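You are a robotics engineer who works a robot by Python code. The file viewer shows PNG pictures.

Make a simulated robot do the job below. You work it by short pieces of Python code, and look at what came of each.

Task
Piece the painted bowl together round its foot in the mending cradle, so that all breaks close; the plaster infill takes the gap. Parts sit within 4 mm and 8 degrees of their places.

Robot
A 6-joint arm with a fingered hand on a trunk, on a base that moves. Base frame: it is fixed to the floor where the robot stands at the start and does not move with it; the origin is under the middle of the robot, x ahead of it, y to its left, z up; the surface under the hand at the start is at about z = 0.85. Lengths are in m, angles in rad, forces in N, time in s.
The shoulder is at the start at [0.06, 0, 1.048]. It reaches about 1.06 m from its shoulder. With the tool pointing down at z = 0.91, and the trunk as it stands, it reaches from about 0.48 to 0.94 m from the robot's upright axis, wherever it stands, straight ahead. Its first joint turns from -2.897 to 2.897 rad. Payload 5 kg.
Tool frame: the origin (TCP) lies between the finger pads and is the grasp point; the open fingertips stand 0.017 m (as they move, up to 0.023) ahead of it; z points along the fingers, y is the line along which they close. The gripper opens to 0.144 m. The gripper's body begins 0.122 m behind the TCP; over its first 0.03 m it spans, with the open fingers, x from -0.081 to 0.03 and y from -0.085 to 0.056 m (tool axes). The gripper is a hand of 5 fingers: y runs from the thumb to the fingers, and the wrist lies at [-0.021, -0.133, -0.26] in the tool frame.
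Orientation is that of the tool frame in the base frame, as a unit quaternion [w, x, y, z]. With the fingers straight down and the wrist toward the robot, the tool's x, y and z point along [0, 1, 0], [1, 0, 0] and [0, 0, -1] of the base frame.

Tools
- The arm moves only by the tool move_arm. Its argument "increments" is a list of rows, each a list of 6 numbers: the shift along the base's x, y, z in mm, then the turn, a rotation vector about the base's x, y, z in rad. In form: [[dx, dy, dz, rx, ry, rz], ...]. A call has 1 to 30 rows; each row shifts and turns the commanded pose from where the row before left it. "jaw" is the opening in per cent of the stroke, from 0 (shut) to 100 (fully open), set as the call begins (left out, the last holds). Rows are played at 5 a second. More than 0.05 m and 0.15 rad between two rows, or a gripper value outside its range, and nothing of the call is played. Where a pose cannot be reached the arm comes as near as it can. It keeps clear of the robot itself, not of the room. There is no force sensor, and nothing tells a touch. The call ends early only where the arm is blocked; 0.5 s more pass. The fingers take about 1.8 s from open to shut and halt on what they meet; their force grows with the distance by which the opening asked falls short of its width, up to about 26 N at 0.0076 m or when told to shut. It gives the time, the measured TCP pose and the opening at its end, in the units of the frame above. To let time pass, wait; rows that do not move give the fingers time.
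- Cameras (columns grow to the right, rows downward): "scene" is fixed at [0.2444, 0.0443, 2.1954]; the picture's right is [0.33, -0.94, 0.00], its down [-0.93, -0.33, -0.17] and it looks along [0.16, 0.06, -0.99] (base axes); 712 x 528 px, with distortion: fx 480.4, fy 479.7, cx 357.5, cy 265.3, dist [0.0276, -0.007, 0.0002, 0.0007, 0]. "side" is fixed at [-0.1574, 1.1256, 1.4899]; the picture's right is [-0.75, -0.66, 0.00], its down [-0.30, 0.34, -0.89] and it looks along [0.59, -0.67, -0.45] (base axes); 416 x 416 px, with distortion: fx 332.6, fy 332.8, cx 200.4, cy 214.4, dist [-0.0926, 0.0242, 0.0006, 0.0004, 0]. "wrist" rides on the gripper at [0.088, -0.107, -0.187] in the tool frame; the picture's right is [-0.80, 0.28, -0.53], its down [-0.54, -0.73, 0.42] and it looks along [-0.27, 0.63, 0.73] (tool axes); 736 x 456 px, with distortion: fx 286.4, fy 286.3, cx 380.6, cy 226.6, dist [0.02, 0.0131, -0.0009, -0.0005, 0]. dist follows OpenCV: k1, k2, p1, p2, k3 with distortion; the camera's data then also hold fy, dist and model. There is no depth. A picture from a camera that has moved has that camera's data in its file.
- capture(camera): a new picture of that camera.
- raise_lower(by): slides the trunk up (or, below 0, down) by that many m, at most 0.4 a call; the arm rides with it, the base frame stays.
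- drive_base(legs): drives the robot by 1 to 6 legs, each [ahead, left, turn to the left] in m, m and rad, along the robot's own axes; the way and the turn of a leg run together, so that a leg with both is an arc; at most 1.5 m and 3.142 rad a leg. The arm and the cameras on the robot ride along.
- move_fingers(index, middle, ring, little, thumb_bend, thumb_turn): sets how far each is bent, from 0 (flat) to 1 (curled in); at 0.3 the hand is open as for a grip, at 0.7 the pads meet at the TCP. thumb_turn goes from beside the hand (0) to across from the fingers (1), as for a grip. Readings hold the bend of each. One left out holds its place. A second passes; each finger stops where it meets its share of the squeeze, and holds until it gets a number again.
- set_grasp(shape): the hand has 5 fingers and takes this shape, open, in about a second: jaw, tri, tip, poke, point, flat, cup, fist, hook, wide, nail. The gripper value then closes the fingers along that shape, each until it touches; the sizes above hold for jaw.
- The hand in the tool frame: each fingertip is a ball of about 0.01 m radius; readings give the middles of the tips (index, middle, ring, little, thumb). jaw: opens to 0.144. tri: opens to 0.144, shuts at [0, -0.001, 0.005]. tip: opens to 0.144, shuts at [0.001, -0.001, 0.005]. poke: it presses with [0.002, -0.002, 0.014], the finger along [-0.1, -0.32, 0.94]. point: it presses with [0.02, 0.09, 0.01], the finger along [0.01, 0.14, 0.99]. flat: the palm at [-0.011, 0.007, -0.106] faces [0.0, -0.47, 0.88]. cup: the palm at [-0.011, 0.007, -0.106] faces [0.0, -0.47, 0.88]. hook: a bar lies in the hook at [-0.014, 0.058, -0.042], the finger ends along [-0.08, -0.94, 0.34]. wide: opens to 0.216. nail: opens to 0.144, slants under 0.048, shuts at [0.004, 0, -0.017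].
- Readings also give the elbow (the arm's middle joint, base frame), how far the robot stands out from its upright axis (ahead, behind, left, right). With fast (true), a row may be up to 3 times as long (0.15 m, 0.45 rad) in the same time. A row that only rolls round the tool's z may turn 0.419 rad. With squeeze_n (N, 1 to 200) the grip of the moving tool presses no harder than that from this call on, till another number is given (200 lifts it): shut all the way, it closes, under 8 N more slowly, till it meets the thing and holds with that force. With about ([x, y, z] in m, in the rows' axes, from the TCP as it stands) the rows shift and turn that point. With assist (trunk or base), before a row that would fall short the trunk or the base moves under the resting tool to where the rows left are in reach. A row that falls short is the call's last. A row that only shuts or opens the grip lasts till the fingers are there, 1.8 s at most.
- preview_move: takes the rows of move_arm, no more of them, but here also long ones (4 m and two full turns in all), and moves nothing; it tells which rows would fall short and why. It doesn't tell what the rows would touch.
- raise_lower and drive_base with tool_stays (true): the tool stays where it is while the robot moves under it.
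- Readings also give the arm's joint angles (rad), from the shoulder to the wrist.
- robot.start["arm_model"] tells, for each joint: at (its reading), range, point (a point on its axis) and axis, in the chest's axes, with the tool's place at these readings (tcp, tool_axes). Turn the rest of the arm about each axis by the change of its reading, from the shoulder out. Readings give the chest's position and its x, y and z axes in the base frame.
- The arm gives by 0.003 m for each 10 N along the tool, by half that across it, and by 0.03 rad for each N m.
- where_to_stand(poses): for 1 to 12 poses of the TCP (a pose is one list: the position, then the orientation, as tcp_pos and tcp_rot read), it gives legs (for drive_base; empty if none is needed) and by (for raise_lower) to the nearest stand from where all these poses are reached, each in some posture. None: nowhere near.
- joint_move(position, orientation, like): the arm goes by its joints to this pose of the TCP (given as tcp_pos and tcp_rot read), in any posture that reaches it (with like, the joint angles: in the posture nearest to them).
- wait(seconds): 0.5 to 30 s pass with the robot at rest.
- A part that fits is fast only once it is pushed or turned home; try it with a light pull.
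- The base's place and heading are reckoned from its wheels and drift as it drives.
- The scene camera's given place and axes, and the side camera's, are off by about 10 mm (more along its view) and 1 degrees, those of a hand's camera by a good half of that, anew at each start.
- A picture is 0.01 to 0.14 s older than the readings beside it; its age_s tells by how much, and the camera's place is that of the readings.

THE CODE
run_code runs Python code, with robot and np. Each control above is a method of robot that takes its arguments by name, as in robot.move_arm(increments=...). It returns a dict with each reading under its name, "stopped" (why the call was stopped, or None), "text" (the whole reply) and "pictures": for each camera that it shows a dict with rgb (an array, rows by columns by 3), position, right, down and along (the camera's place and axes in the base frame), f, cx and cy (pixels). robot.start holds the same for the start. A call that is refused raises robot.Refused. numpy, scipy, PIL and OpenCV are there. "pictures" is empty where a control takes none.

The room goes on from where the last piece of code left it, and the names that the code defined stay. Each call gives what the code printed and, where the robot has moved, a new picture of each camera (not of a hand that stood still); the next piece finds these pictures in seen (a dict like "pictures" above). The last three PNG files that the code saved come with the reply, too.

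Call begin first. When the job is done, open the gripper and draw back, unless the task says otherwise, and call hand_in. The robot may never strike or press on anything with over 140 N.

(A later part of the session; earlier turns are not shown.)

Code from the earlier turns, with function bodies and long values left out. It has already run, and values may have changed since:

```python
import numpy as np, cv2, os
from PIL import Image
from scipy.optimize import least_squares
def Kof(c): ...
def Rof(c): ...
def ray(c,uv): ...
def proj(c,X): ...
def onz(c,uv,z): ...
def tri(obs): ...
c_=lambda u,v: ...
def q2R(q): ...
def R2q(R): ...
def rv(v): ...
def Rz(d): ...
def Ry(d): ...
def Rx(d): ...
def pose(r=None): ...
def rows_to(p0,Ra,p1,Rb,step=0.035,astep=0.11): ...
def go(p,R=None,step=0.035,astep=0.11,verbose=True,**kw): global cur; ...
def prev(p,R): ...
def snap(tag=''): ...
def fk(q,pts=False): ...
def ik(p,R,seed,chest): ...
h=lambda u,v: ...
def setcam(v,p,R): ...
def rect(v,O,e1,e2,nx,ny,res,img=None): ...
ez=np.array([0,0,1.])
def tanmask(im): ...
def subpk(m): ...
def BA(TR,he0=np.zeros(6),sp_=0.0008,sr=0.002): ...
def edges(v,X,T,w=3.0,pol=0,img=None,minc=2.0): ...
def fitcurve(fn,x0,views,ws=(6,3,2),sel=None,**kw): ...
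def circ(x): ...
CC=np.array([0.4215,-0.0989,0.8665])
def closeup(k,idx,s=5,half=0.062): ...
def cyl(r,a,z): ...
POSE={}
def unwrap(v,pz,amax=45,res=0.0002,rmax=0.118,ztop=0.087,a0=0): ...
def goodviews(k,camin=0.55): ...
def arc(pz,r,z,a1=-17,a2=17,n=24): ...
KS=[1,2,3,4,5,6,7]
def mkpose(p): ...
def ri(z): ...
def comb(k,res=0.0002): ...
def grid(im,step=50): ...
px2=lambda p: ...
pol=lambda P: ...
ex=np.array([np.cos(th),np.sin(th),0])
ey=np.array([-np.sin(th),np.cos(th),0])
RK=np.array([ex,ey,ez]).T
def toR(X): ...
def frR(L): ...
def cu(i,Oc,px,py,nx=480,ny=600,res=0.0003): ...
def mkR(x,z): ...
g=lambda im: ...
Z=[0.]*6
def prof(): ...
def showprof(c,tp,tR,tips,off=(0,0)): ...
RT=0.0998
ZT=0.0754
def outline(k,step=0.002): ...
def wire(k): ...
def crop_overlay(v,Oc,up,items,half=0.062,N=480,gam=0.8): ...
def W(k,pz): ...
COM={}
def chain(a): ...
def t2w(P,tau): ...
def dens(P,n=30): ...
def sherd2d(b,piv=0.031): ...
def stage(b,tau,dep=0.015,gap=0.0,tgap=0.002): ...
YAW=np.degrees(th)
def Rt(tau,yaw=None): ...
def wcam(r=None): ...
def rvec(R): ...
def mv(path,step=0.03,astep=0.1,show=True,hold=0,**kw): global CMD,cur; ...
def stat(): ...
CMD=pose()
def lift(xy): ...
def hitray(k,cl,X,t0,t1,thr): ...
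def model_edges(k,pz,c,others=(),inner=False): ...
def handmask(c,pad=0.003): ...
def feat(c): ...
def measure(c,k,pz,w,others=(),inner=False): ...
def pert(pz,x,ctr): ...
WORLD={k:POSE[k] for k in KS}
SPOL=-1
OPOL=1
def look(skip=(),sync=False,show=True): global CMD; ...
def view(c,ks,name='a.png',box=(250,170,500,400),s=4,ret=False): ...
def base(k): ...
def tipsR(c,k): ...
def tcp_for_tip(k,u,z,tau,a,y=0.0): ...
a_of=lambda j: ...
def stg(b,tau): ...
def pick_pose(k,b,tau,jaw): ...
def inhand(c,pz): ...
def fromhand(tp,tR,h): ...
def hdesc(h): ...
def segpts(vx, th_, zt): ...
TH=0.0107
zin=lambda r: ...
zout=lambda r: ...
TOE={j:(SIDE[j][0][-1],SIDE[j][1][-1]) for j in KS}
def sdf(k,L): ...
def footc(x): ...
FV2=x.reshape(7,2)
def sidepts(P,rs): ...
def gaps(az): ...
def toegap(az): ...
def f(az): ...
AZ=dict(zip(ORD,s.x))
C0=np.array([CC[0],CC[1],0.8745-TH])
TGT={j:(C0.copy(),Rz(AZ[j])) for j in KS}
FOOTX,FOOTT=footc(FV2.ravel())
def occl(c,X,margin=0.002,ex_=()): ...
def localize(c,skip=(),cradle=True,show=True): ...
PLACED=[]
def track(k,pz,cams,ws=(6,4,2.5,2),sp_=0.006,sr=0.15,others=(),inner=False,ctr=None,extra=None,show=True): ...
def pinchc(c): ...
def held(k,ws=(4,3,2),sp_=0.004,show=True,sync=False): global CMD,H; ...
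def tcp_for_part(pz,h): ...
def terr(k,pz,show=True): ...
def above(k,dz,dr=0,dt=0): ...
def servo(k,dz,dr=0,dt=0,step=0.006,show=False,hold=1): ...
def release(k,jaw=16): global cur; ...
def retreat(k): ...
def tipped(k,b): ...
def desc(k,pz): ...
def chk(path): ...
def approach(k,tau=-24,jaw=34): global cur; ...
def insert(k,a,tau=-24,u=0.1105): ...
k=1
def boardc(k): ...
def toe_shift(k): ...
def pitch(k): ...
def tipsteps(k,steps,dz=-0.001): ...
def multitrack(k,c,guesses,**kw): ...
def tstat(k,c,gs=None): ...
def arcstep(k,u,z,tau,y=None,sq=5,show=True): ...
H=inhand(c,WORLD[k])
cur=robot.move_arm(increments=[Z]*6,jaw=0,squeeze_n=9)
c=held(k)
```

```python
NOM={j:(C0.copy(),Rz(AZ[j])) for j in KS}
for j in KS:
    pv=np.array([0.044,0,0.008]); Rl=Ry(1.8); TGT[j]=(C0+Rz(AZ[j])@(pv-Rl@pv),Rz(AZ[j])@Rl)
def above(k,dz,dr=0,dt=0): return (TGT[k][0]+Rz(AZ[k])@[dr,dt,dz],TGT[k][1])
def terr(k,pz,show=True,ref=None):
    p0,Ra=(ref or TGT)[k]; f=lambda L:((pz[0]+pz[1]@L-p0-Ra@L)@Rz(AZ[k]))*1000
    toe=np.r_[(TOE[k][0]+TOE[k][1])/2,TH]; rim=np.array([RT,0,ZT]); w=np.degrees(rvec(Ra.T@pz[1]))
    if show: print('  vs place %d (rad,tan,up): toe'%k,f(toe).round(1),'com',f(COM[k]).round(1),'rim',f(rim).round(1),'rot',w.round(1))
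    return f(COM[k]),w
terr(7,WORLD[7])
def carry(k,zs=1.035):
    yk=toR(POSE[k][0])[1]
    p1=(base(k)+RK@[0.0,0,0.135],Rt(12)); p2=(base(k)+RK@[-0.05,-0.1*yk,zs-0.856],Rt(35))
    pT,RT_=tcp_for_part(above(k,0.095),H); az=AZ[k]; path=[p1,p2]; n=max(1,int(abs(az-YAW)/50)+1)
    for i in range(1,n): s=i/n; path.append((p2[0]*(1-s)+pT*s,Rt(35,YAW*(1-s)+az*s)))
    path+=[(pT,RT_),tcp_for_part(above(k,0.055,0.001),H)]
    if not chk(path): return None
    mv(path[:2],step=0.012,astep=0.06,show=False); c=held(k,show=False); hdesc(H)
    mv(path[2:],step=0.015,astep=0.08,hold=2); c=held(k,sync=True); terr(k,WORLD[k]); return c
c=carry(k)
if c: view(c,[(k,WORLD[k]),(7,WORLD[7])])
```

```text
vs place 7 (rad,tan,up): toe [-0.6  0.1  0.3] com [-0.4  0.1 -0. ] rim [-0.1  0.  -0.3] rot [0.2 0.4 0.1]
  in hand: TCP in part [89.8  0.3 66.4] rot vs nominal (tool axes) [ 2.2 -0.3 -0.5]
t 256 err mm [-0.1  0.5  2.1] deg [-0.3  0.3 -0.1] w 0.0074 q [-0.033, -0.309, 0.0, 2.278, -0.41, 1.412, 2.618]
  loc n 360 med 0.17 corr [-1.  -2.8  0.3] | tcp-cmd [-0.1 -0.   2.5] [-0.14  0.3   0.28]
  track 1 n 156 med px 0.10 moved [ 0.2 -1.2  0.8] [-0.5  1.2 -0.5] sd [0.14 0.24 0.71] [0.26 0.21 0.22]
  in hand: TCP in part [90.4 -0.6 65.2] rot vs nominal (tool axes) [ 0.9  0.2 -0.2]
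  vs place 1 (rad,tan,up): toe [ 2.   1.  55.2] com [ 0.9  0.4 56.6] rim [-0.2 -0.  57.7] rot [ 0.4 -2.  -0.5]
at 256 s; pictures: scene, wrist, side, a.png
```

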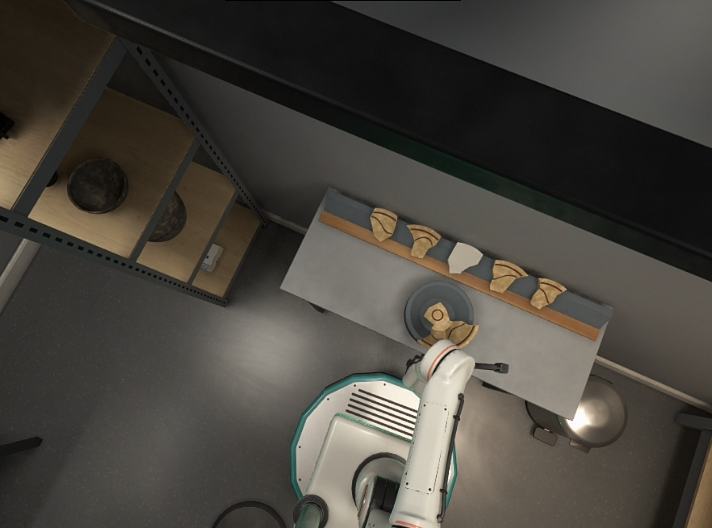

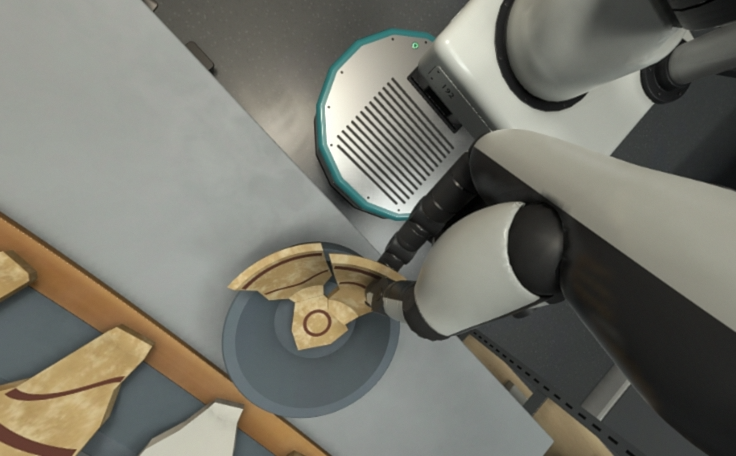

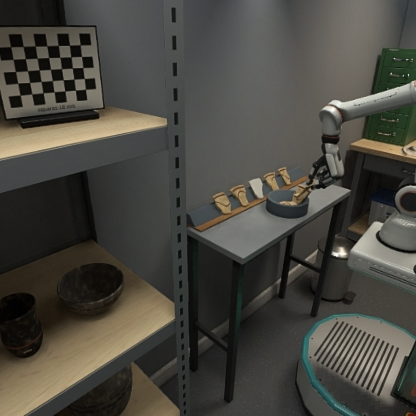

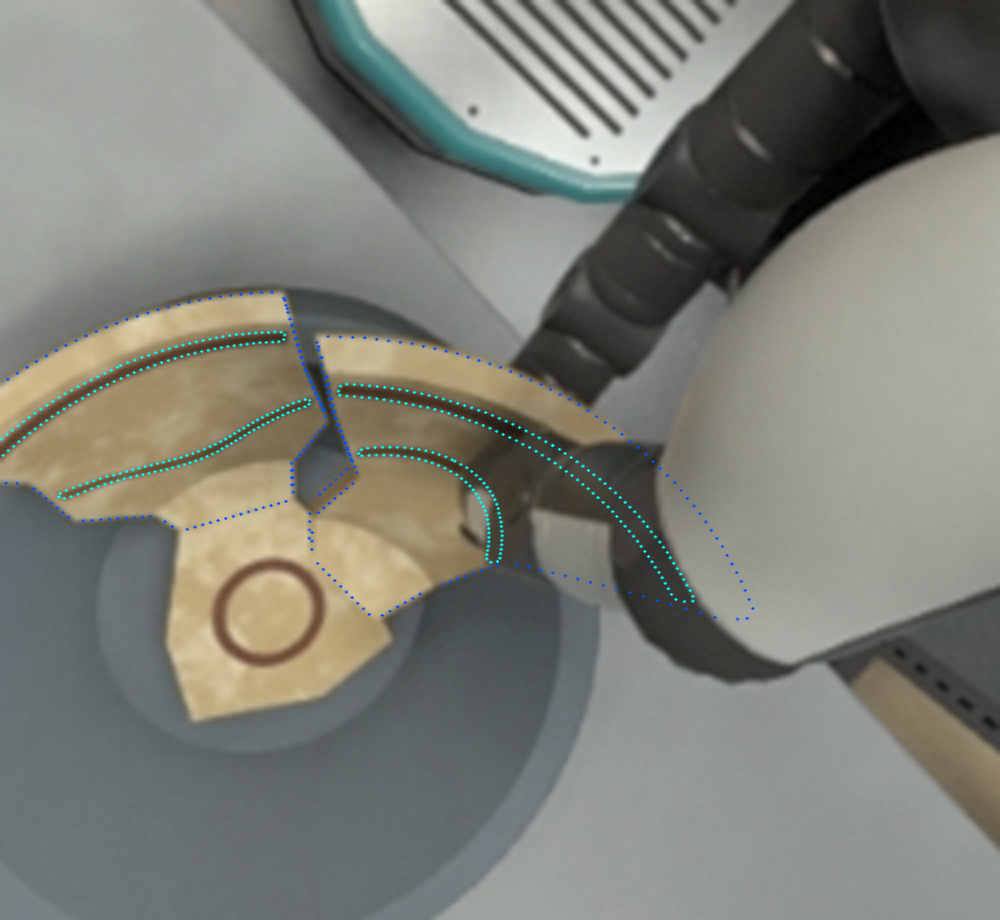

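```python
FOOTP=(FV2+CC[:2]).astype(np.float32)
def onfoot(c,Xw,m=0.002):
    d=Xw-c['position']; Pq=c['position']+d*((0.8745-c['position'][2])/d[:,2])[:,None]
    return np.array([cv2.pointPolygonTest(FOOTP*1000,(float(p[0]*1000),float(p[1]*1000)),True)>-m*1000 for p in Pq])
def measure(c,k,pz,w,others=(),inner=False):
    if 'tan' not in c: feat(c)
    D=[]; near=np.linalg.norm(pz[0][:2]-CC[:2])<0.06
    for X,T,ty in model_edges(k,pz,c,others,inner):
        Xw=X@pz[1].T+pz[0]; Tw=T@pz[1].T
        if ty=='s': p,n,ok=edges(c,Xw,Tw,min(w,4),SPOL,img=c['G'],minc=6)
        elif ty=='o':
            if k==4:
                p,n,ok=edges(c,Xw,Tw,w,OPOL,img=c['rgb'][...,2].astype(np.float32),minc=8)
            else:
                p,n,ok=edges(c,Xw,Tw,w,OPOL,img=c['tan'],minc=5)
                if near:
                    ok&=~onfoot(c,Xw)
                    for j in PLACED:
                        if j!=k: pj=WORLD[j]; ok&=~hitray(j,(c['position']-pj[0])@pj[1],(Xw-pj[0])@pj[1],-0.02,0.13,0.002)
        else: p,n,ok=edges(c,Xw,Tw,min(w,2),0,img=c['G'],minc=4)
        if ok.any(): D.append((X[ok],p[ok],n[ok],1.0 if ty=='s' else 0.6))
    return D
c=servo(k,0.03,0.001,-0.0012,show=True); c=servo(k,0.016,0.001,-0.0012,show=True); c=servo(k,0.008,0.0008,-0.001,step=0.003,show=True)
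view(c,[(k,WORLD[k]),(7,WORLD[7])])
```

```text
loc n 297 med 0.16 corr [-1.4 -2.2 -0.5] | tcp-cmd [-0.6 -0.5 -0.6] [ 0.2  -0.16 -0.14]
  track 1 n 144 med px 0.09 moved [-0.  -0.1  0.2] [-0.2  0.  -0. ] sd [0.16 0.26 0.72] [0.27 0.24 0.22]
  in hand: TCP in part [90.3 -0.6 65. ] rot vs nominal (tool axes) [ 0.8  0.4 -0.4]
  vs place 1 (rad,tan,up): toe [ 1.6 -0.6 29.8] com [ 1.7 -0.7 29.7] rim [ 1.8 -0.8 29.6] rot [ 0.1  0.1 -0.2]
  loc n 290 med 0.15 corr [-1.3 -2.   0.2] | tcp-cmd [ 0.1  0.9 -0.2] [-0.12 -0.15 -0.17]
  track 1 n 148 med px 0.11 moved [-0.   0.1 -0.1] [ 0.1  0.1 -0. ] sd [0.16 0.25 0.71] [0.26 0.23 0.22]
  in hand: TCP in part [90.4 -0.6 65.1] rot vs nominal (tool axes) [ 0.7  0.3 -0.3]
  vs place 1 (rad,tan,up): toe [ 0.7 -1.9 15.7] com [ 0.7 -2.  15.7] rim [ 0.7 -2.1 15.6] rot [ 0.1  0.  -0.2]
  loc n 287 med 0.15 corr [ 0.1 -1.6  0.4] | tcp-cmd [ 0. -0.  0.] [-0.02 -0.09  0.35]
  track 1 n 130 med px 0.10 moved [ 0.1  0.1 -0.1] [ 0.  -0.1 -0.1] sd [0.16 0.26 0.71] [0.28 0.26 0.22]
  in hand: TCP in part [90.4 -0.5 65.3] rot vs nominal (tool axes) [ 0.9  0.4 -0.3]
  vs place 1 (rad,tan,up): toe [ 0.5 -1.3  8.1] com [ 0.7 -1.2  8. ] rim [ 0.8 -1.   7.8] rot [0.1 0.2 0.3]
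at 259 s; pictures: scene, wrist, side, a.png
```

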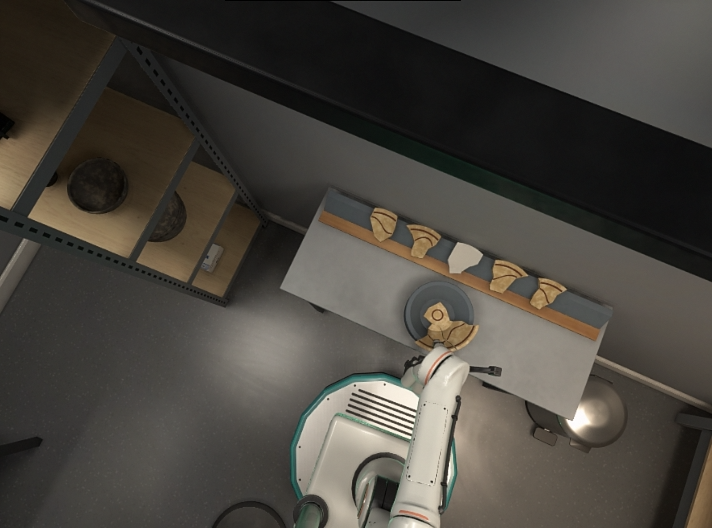

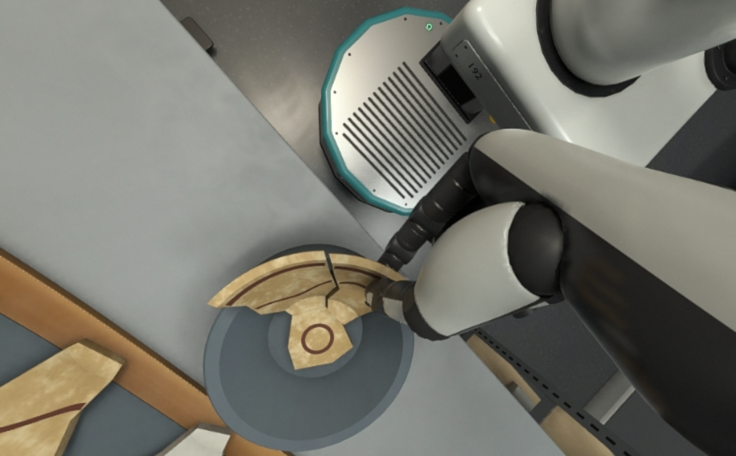

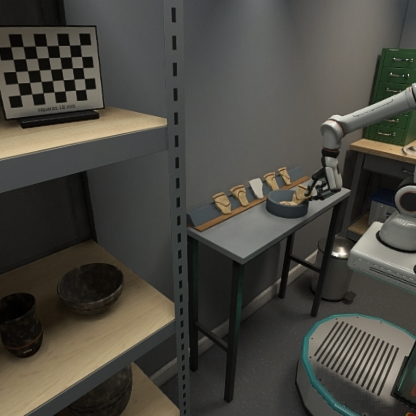

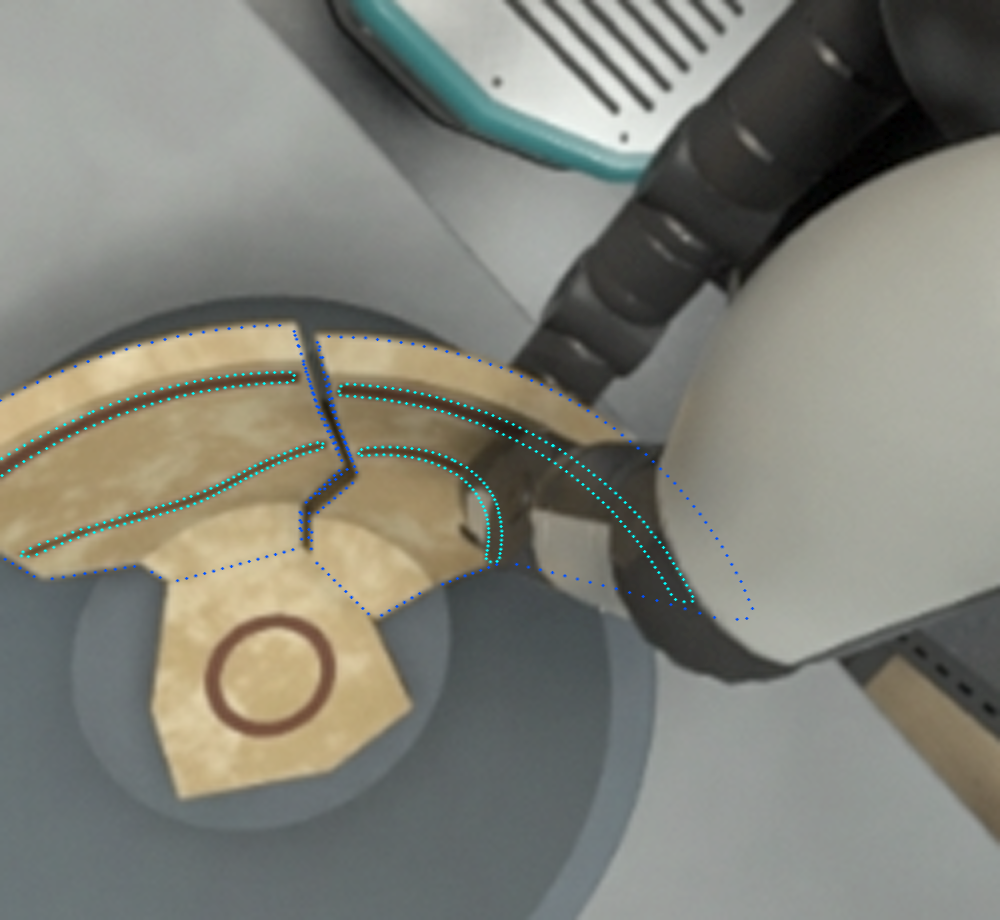

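```python
c=servo(k,0.004,0.0005,-0.0003,step=0.002,show=True); c=servo(k,0.0015,0.0003,0.0002,step=0.002,show=True); c=servo(k,-0.0003,0.0001,0.0002,step=0.002,show=True)
view(c,[],ret=False)
```

```text
loc n 287 med 0.14 corr [-0.9 -1.2  0.4] | tcp-cmd [0.7 0.3 0.5] [-0.01 -0.32  0.26]
  track 1 n 107 med px 0.10 moved [-0.1 -0.2  0.1] [-0.1  0.1  0.3] sd [0.16 0.31 0.73] [0.32 0.3  0.26]
  in hand: TCP in part [90.3 -0.7 65.1] rot vs nominal (tool axes) [ 0.8  0.3 -0.5]
  vs place 1 (rad,tan,up): toe [-0.4 -0.7  4.9] com [-0.2 -0.4  4.7] rim [-0.1 -0.2  4.6] rot [0.1 0.2 0.5]
  loc n 286 med 0.19 corr [-1.2 -1.6 -0.3] | tcp-cmd [-1.9 -0.5 -0.1] [ 0.32 -0.43 -0.01]
  track 1 n 138 med px 0.11 moved [0.7 0.6 0.1] [ 1.1 -1.1 -0.6] sd [0.17 0.27 0.69] [0.32 0.28 0.24]
  in hand: TCP in part [90.6 -0.3 65.5] rot vs nominal (tool axes) [ 2.1 -0.   0.5]
  vs place 1 (rad,tan,up): toe [ 0.3 -0.3  3. ] com [ 1.2 -0.2  1.7] rim [2.2 0.1 0.7] rot [-1.1  1.8 -0.7]
  loc n 270 med 0.24 corr [-3.2 -1.8  0.7] | tcp-cmd [-1.5 -0.7 -0.4] [-0.14 -0.39 -0.57]
  track 1 n 129 med px 0.13 moved [-0.1  0.9  1.2] [ 1.6 -1.   0. ] sd [0.19 0.27 0.68] [0.4  0.36 0.27]
  in hand: TCP in part [90.3  0.  64.8] rot vs nominal (tool axes) [ 3.4 -1.2  1.4]
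  vs place 1 (rad,tan,up): toe [ 0.6 -0.3  1.8] com [1.5 0.  0.6] rim [ 2.3  0.4 -0.3] rot [-1.2  1.6 -0.6]
at 262 s; pictures: scene, wrist, side, a.png
```

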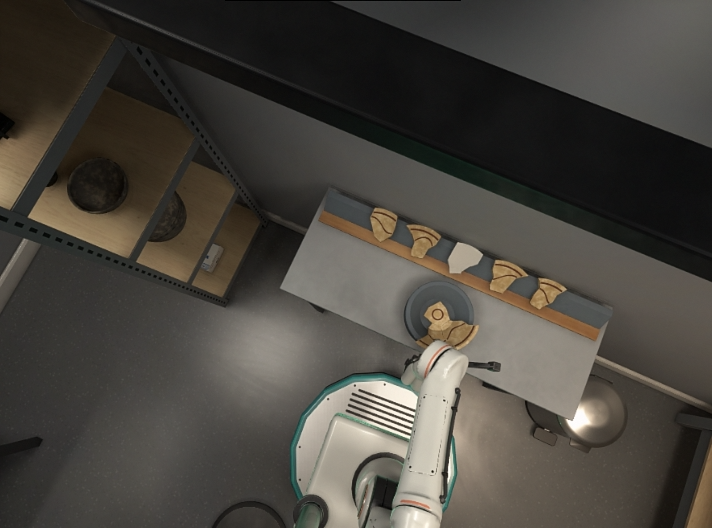

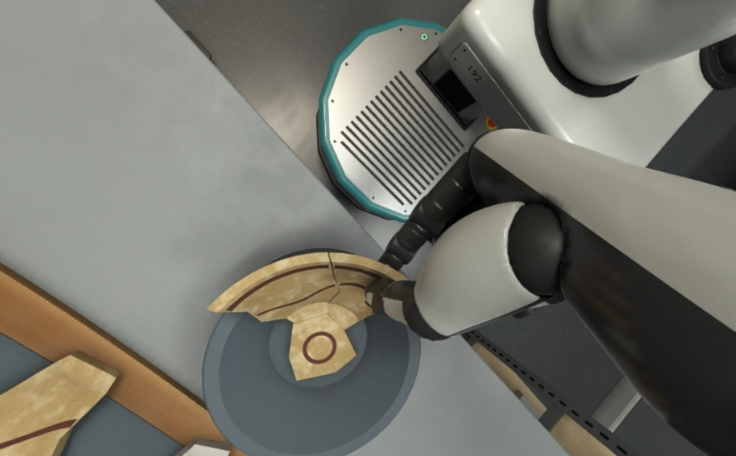

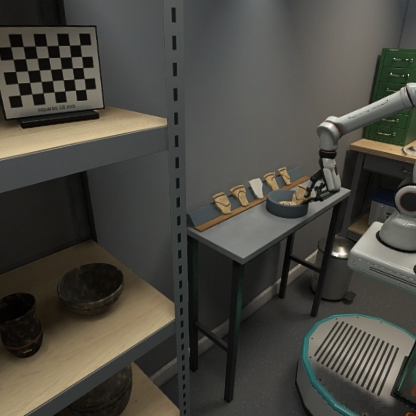

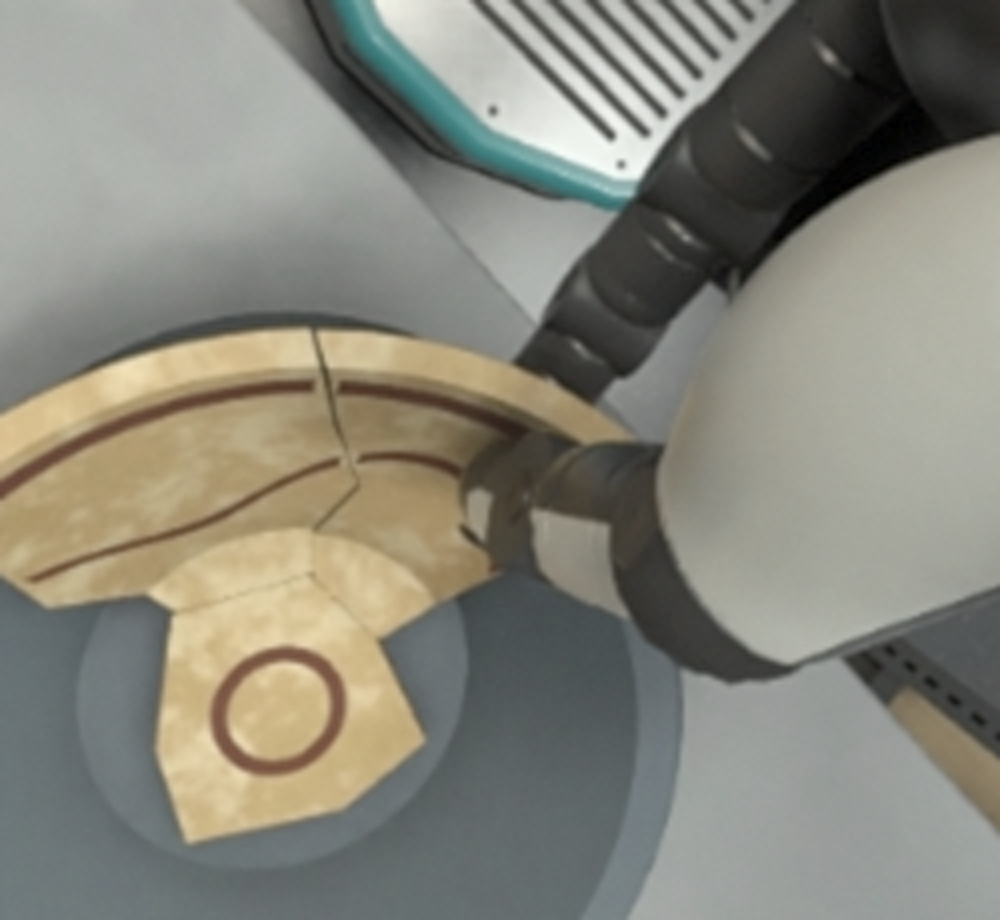

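```python
FOOT=np.zeros(3)
RING=[circ([0,0,0,0.0158]),circ([0,0,0,0.0121])]
FL=[(RING[0][0][::2],RING[0][1][::2],-1,8),(RING[1][0][::2],RING[1][1][::2],1,8),(FOOTX-[CC[0],CC[1],0.8745],FOOTT,-1,15)]
STAT=[circ([0.4214,-0.0989,0.8664,0.0467])+(1,2,1.0),circ([0.4215,-0.0989,0.9072,0.078])+(-1,3,1.0),circ([0.4216,-0.0989,0.9052,0.0901])+(-1,8,0.7)]
def footw(X,f): return X@rv([0,0,f[2]]).T+[CC[0]+f[0],CC[1]+f[1],0.8745]
def localize(c,skip=(),cradle=True,show=True):
    global FOOT,FOOTP
    p0=c['position'].copy(); Ra=Rof(c); x=np.r_[np.zeros(6),FOOT]; tc=c['tp'].copy(); tR=c['tR']; F0=FOOT.copy()
    for w in (3,2,2):
        D=[];DF=[]
        for k,pz in WORLD.items():
            if k in skip or k==4 or k in PLACED: continue
            cw=pz[0]+pz[1]@COM[k]
            if np.linalg.norm(cw-p0)>0.5 or (cw-p0)@c['along']<0.1: continue
            D+=[(X@pz[1].T+pz[0],p,n,wt*0.7) for X,p,n,wt in measure(c,k,pz,w,[(j,WORLD[j]) for j in skip if j in WORLD]) if wt==1.0]
        if np.linalg.norm(p0[:2]-CC[:2])<0.2:
            for X,T,pol_,mc,wt in STAT:
                p,n,ok=edges(c,X,T,min(w,2.5),pol_,minc=mc); ok&=occl(c,X,0.003)
                if X[0,2]<0.87: ok&=~onfoot(c,X,0.003)
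                if wt<1: ok&=((X-CC)[:,:2]*(X-p0)[:,:2]).sum(1)>0
                if ok.any(): D.append((X[ok],p[ok],n[ok],wt))
            for X,T,pol_,mc in FL:
                Xw=footw(X,x[6:]); p,n,ok=edges(c,Xw,T,min(w,2.5),pol_,minc=mc); ok&=occl(c,Xw)
                if ok.any(): DF.append((X[ok],p[ok],n[ok]))
        if not D: return
        def f(x):
            setcam(c,tc+rv(x[3:6])@(p0-tc)+x[:3],rv(x[3:6])@Ra); return np.concatenate([((proj(c,X)-p)*n).sum(1)*wt/0.4 for X,p,n,wt in D]+[((proj(c,footw(X,x[6:]))-p)*n).sum(1)/0.4 for X,p,n in DF]+[x[:3]/0.0008,x[3:6]/0.0015,(x[6:]-F0)/[0.001,0.001,0.02]])
        s=least_squares(f,x,loss='soft_l1',x_scale=1e-3); x=s.x; f(x)
    c['tp']=tc+x[:3]; c['tR']=rv(x[3:6])@tR; FOOT=x[6:].copy(); FOOTP=footw(np.c_[FV2,np.zeros(7)],FOOT)[:,:2].astype(np.float32)
    if show: print('  loc n',len(s.fun)-9,'med %.2f'%(np.median(np.abs(s.fun[:-9]))*0.4),'corr',(x[:3]*1000).round(1),'| tcp-cmd',((c['tp']-CMD[0])*1000).round(1),np.degrees(rvec(c['tR']@CMD[1].T)).round(2),'foot',(FOOT[:2]*1000).round(1),np.degrees(FOOT[2]).round(1))
c=held(k); terr(k,WORLD[k]); c=held(k); terr(k,WORLD[k])
WORLD[7]=track(7,WORLD[7],[c],ws=(3,2),sp_=0.001,others=[(1,WORLD[1])]); terr(7,WORLD[7])
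im=view(c,[(k,WORLD[k]),(7,WORLD[7])],box=(190,220,450,456),s=4,ret=True)
for X in [s_[0] for s_ in STAT]+[footw(f_[0],FOOT) for f_ in FL]:
    for a_ in (proj(c,X)-(190,220)+0.5)*4-0.5: cv2.circle(im,(int(a_[0]),int(a_[1])),1,(255,0,0),-1)
Image.fromarray(im).save('a.png')
```

```text
loc n 310 med 0.07 corr [0.6 0.2 1.2] | tcp-cmd [3.8 2.  0.6] [-0.04  1.19 -0.24] foot [2.4 1.1] 0.4
  track 1 n 102 med px 0.08 moved [ 0.1 -0.9  0.5] [-0.6 -0.8  0.9] sd [0.14 0.28 0.66] [0.33 0.31 0.31]
  in hand: TCP in part [90.1 -1.  64.5] rot vs nominal (tool axes) [ 4.1 -1.2  0.2]
  vs place 1 (rad,tan,up): toe [-2.8 -0.8  2.1] com [-2.2 -0.3  1.2] rim [-1.5  0.1  0.6] rot [-0.7  1.2  0.1]
  loc n 310 med 0.06 corr [0.6 0.2 1.1] | tcp-cmd [3.8 2.  0.5] [-0.04  1.17 -0.25] foot [2.4 1.1] 0.5
  track 1 n 102 med px 0.10 moved [ 0. -0.  0.] [-0. -0. -0.] sd [0.14 0.28 0.67] [0.33 0.31 0.31]
  in hand: TCP in part [90.1 -1.  64.5] rot vs nominal (tool axes) [ 4.1 -1.2  0.2]
  vs place 1 (rad,tan,up): toe [-2.9 -0.8  2. ] com [-2.2 -0.4  1.2] rim [-1.6  0.1  0.5] rot [-0.7  1.2  0.1]
  track 7 n 260 med px 0.12 moved [0.4 1.6 0.3] [-0.  -0.6 -0.6] sd [0.22 0.11 0.61] [0.18 0.29 0.15]
  vs place 7 (rad,tan,up): toe [-2.3  0.4  0.7] com [-2.  -0.2  0.3] rim [-1.6 -1.  -0.1] rot [ 0.7  0.7 -0.5]
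at 262 s; pictures: a.png
```

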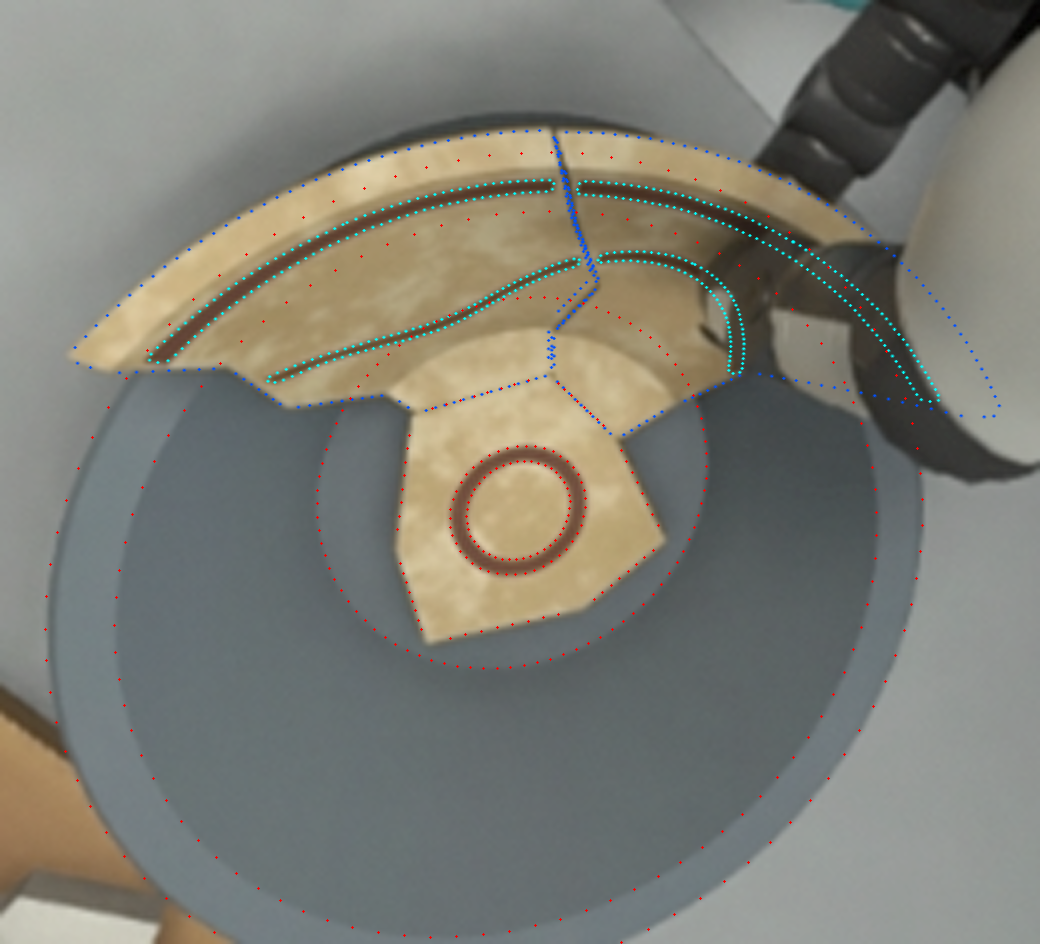

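```python
c=held(k,sync=True,show=False)
mv([(CMD[0]+Rz(AZ[k])@[0.0012,0,0],CMD[1])],step=0.002,hold=1,show=False); c=held(k,sync=True); terr(k,WORLD[k])
c=release(k); c=retreat(k); print(FOOT)
def survey(views,ks=None,show=True):
    cams=[]
    for p,R in views:
        mv([(p,R)],hold=2,show=False); c=look(sync=True,show=show); cams.append(c)
    for j in (ks or PLACED):
        WORLD[j]=track(j,WORLD[j],cams,ws=(3,2,1.5),sp_=0.002,others=[(i,WORLD[i]) for i in PLACED if i!=j],show=show); terr(j,WORLD[j],ref=NOM)
    return cams
def vpose(psi,tau=37,off=(0.0,0.07),z=1.01): 
    p=CC-Rz(psi)@[off[0],off[1],0]; p[2]=z; p[0]=min(p[0],0.47); return p,Rt(tau,psi)
cams=survey([vpose(-140,30,(0.0,0.10)),vpose(-80,15,(-0.03,0.09)),vpose(-20,25,(0.06,0.06))])
view(cams[-1],[(j,WORLD[j]) for j in PLACED],box=(200,60,480,330))
```

```text
loc n 308 med 0.06 corr [-0.  -1.8  0.9] | tcp-cmd [ 0.8  0.3 -0. ] [ 0.05 -0.08  0.03] foot [2.7 1.2] 0.3
  track 1 n 103 med px 0.09 moved [ 0.3  0.1 -0.1] [ 0.3 -0.3 -0.3] sd [0.14 0.28 0.66] [0.33 0.32 0.31]
  in hand: TCP in part [90.2 -0.9 64.7] rot vs nominal (tool axes) [ 4.4 -1.2  0.6]
  vs place 1 (rad,tan,up): toe [-3.  -1.   2.2] com [-2.1 -0.6  1.1] rim [-1.3 -0.1  0.2] rot [-1.   1.6 -0.2]
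  track 1 n 135 med px 0.10 moved [0.6 0.3 0.4] [ 0.2 -0.9 -0. ] sd [0.2  0.37 1.14] [0.35 0.37 0.24]
  vs place 1 (rad,tan,up): toe [-4.1 -1.2  3.4] com [-2.7 -0.7  1.5] rim [-1.4 -0.3  0.1] rot [-1.   2.5 -0.2]
[[0.0003, 0.0212, 0.0048], [0.0001, -0.0227, 0.0043]]
  loc n 360 med 0.06 corr [ 0.7 -0.   0.5] | tcp-cmd [-0.4 -1.   0.1] [ 0.02  0.05 -0.02] foot [4.  1.5] 0.3
  track 1 n 196 med px 0.06 moved [-0.2  0.1 -0. ] [ 0.   0.1 -0. ] sd [0.14 0.3  0.89] [0.31 0.21 0.31]
  vs place 1 (rad,tan,up): toe [-3.9 -1.3  3.3] com [-2.6 -0.8  1.5] rim [-1.3 -0.4  0.1] rot [-1.1  2.5 -0.2]
[0.004  0.0015 0.0051]
  loc n 552 med 0.10 corr [-0.6  0.1  0.2] | tcp-cmd [-0.1 -0.4  0.4] [-0.54  0.5   0.31] foot [4.1 1.6] 0.2
  loc n 658 med 0.08 corr [-0.3  2.   0.5] | tcp-cmd [-0.8 -0.8  0.4] [0.65 0.25 0.01] foot [4.1 1.6] 0.3
  loc n 602 med 0.06 corr [0.3 0.1 0.1] | tcp-cmd [ 0.8 -0.8  0.5] [-0.07  0.01  0.22] foot [4.  1.6] 0.2
  track 7 n 646 med px 0.12 moved [ 0.9  0.4 -1. ] [ 0.7 -0.9 -0. ] sd [0.05 0.12 0.44] [0.23 0.27 0.11]
  vs place 7 (rad,tan,up): toe [-3.5  1.4  0.8] com [-1.8  0.4 -1.5] rim [ 0.3 -0.6 -3.5] rot [ 1.2  3.5 -0.5]
  track 1 n 833 med px 0.13 moved [ 0.4  0.7 -3.1] [ 0.  -0.3  0.2] sd [0.05 0.07 0.2 ] [0.2  0.14 0.09]
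  vs place 1 (rad,tan,up): toe [-4.5 -2.1  0.9] com [-2.  -1.5 -2.4] rim [ 0.4 -0.9 -4.9] rot [-1.1  4.5  0. ]
at 274 s; pictures: scene, wrist, side, a.png
```

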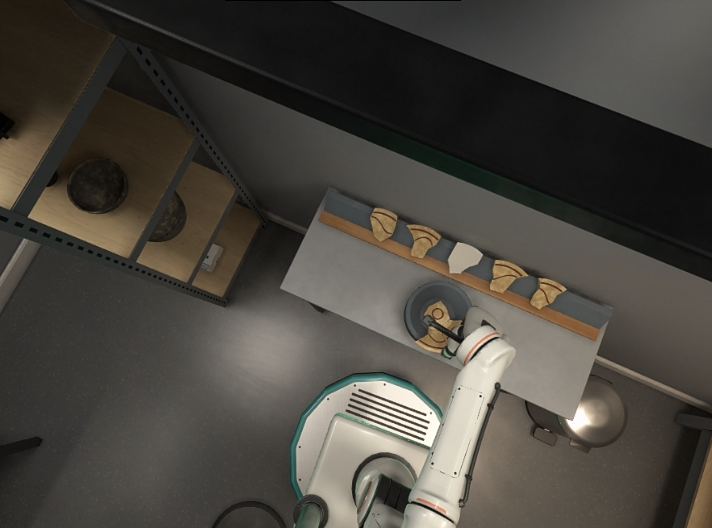

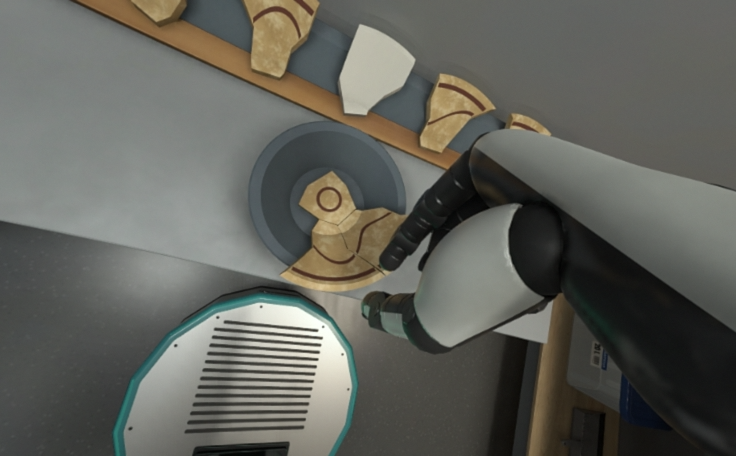

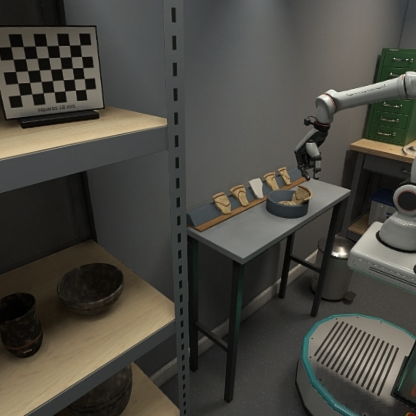

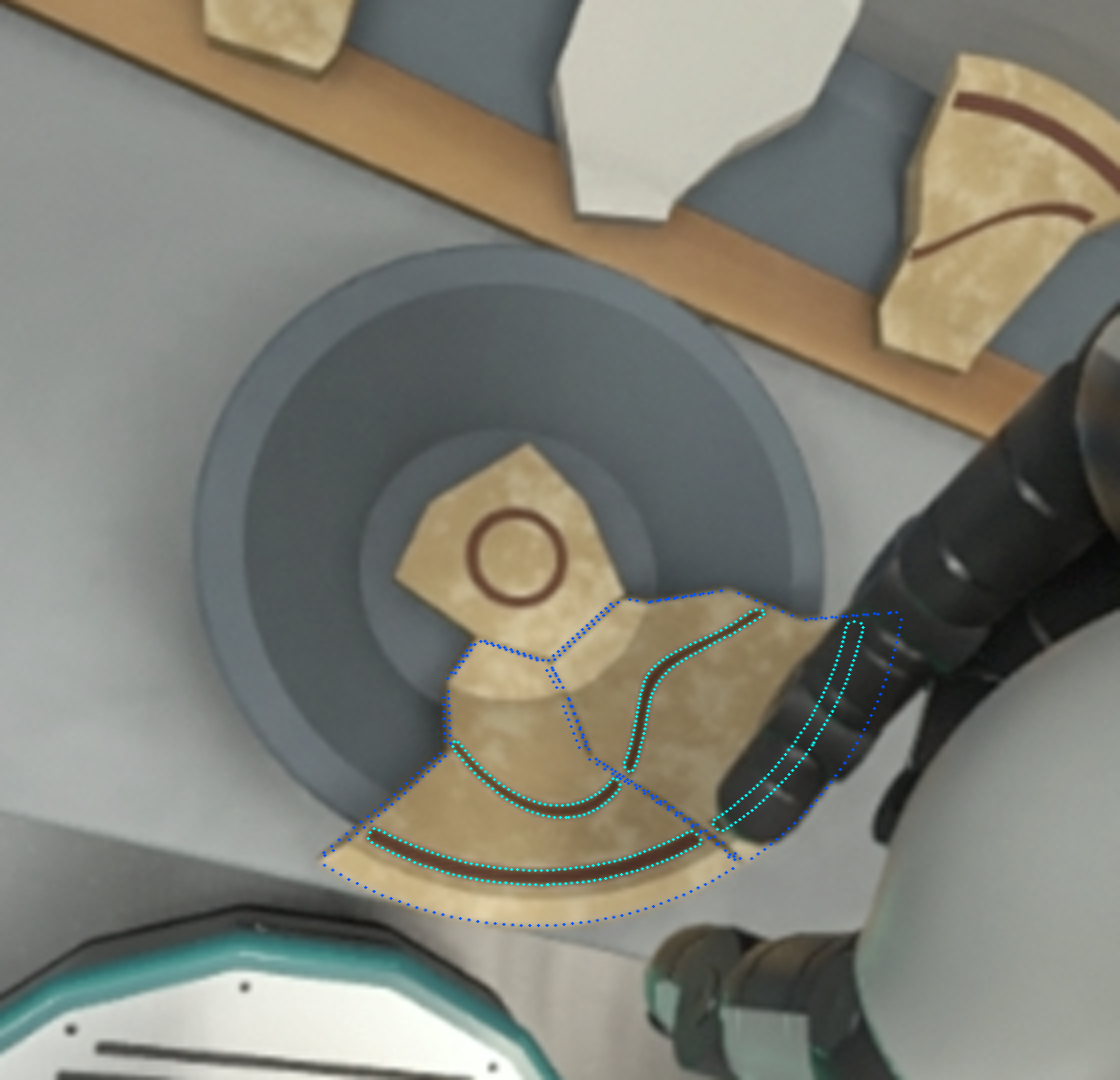

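```python
for j in KS: TGT[j]=NOM[j]
Rf=Rt(-2,35)
def fpose(z): return np.array([CC[0]+FOOT[0]+0.002,CC[1]+FOOT[1]+0.002,z]),Rf
path=[(np.array([0.425,-0.095,1.02]),Rt(10,20)),fpose(0.97),fpose(0.90)]
if chk(path):
    mv(path[:2],jaw=7,hold=3); c=look(sync=True); print(c['tips'][[0,4]])
    mv([fpose(0.925)],step=0.01,hold=1); c=look(sync=True)
    mv([fpose(0.896)],step=0.006,hold=1); c=look(sync=True); print(c['tips'][[0,4]]@c['tR'].T+c['tp']-CC)
    view(c,[(j,WORLD[j]) for j in PLACED],box=(220,150,500,420))
```

```text
t 277 err mm [ 1.4  1.  -1.7] deg [ 0.3  0.1 -0.2] w 0.0086 q [0.23, -0.105, 0.0, 2.22, 0.597, 0.82, -1.595]
  loc n 806 med 0.06 corr [ 0.1 -0.1  0. ] | tcp-cmd [ 2.   1.  -1.6] [ 0.35  0.11 -0.23] foot [4.1 1.7] 0.3
[[ 0.0019  0.0154  0.006 ]
 [ 0.0005 -0.0157  0.004 ]]
t 279 err mm [-3.7  0.2  0.8] deg [-0.1  0.1 -0.2] w 0.0086 q [0.229, -0.047, 0.0, 2.279, 0.728, 0.724, -1.709]
  loc n 753 med 0.07 corr [-0.5 -0.4 -0.7] | tcp-cmd [-0.6  0.1  0.1] [-0.1   0.12 -0.22] foot [4.  1.7] 0.2
t 280 err mm [-1.2 -1.   0.8] deg [-0.1 -0.1  0.3] w 0.0086 q [0.236, 0.01, 0.0, 2.302, 0.846, 0.682, -1.834]
  loc n 631 med 0.07 corr [ 0.9 -1.3 -0.9] | tcp-cmd [ 1.1 -0.9  0.5] [ 0.06 -0.18  0.28] foot [4.1 1.8] 0.3
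[[ 0.0188  0.0133  0.0245]
 [-0.0059 -0.0058  0.0254]]
at 280 s; pictures: scene, wrist, side, a.png
```

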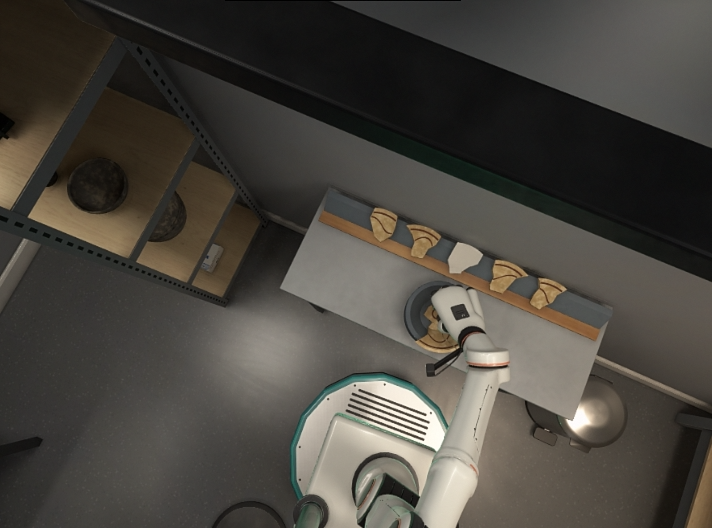

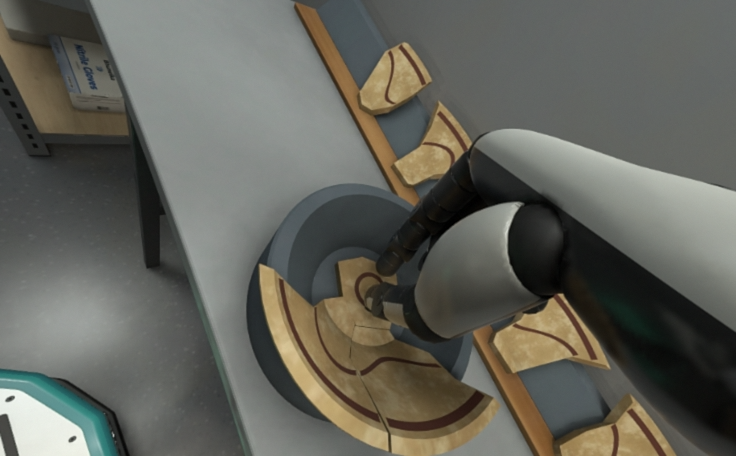

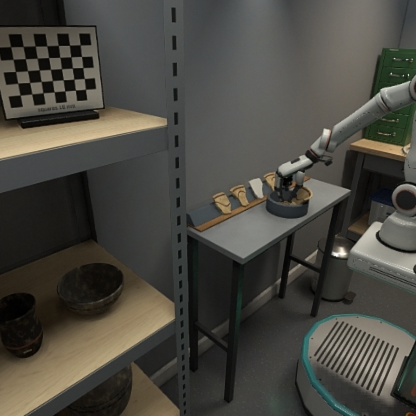

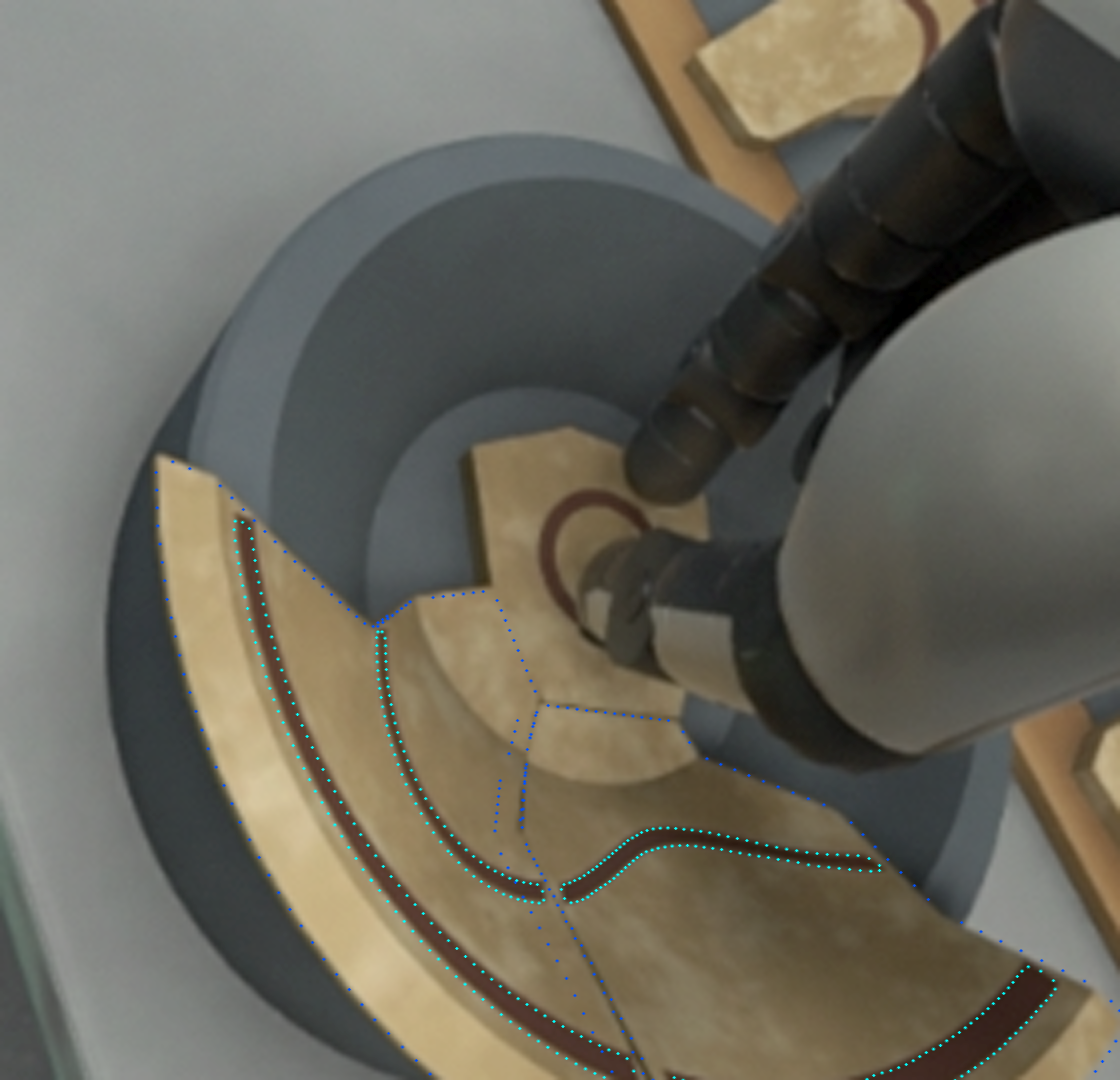

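```python
def trackplaced(c,show=True,ks=None):
    for j in (ks or PLACED):
        WORLD[j]=track(j,WORLD[j],[c],ws=(4,3,2),sp_=0.002,others=[(i,WORLD[i]) for i in PLACED if i!=j],show=False)
        if show: terr(j,WORLD[j],ref=NOM)
mv([(CMD[0]-ez*0.006,CMD[1])],step=0.003,hold=1); c=look()
mv([(CMD[0]-ez*0.0025,CMD[1])],step=0.0013,hold=1); c=look(); print(c['tips'][[0,4]]@c['tR'].T+c['tp']-CC)
mv([(CMD[0]+[-0.0022,-0.001,0],CMD[1])],step=0.0008,hold=1); c=look(); trackplaced(c); print(c['tips'][[0,4]]@c['tR'].T+c['tp']-CC)
```

```text
t 281 err mm [-1.5  0.5  1.9] deg [ 0.  0. -0.] w 0.0087 q [0.234, 0.017, 0.0, 2.307, 0.869, 0.672, -1.854]
  loc n 605 med 0.08 corr [-0.4 -0.4 -1.1] | tcp-cmd [-0.4  0.8  1.4] [ 0.03 -0.06 -0.04] foot [4.  1.7] 0.4
t 282 err mm [-2.5 -0.4  4.5] deg [-0.1  0.2 -0.1] w 0.008 q [0.234, 0.019, 0.0, 2.307, 0.864, 0.67, -1.848]
  loc n 600 med 0.08 corr [ 0.   1.1 -0.2] | tcp-cmd [-1.2  0.2  3.8] [-0.04  0.05 -0.1 ] foot [4.  1.7] 0.3
[[ 0.0176  0.0135  0.0198]
 [-0.0063 -0.0054  0.021 ]]
t 283 err mm [-0.5  0.4  4.6] deg [-0.2  0.1 -0.1] w 0.0077 q [0.236, 0.017, 0.0, 2.309, 0.866, 0.672, -1.85]
  loc n 602 med 0.08 corr [ 0.   1.  -0.2] | tcp-cmd [0.8 1.  3.9] [-0.04  0.01 -0.1 ] foot [4.  1.7] 0.3
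  vs place 7 (rad,tan,up): toe [-3.8  1.3  0.6] com [-1.9  0.5 -1.9] rim [ 0.4 -0.5 -4.1] rot [ 1.2  3.8 -0.5]
  vs place 1 (rad,tan,up): toe [-4.5 -2.5  1.8] com [-2.  -1.7 -1.5] rim [ 0.4 -1.  -3.9] rot [-1.4  4.5  0. ]
[[ 0.0174  0.0133  0.0199]
 [-0.0065 -0.0056  0.0211]]
at 283 s; pictures: scene, wrist, side
```

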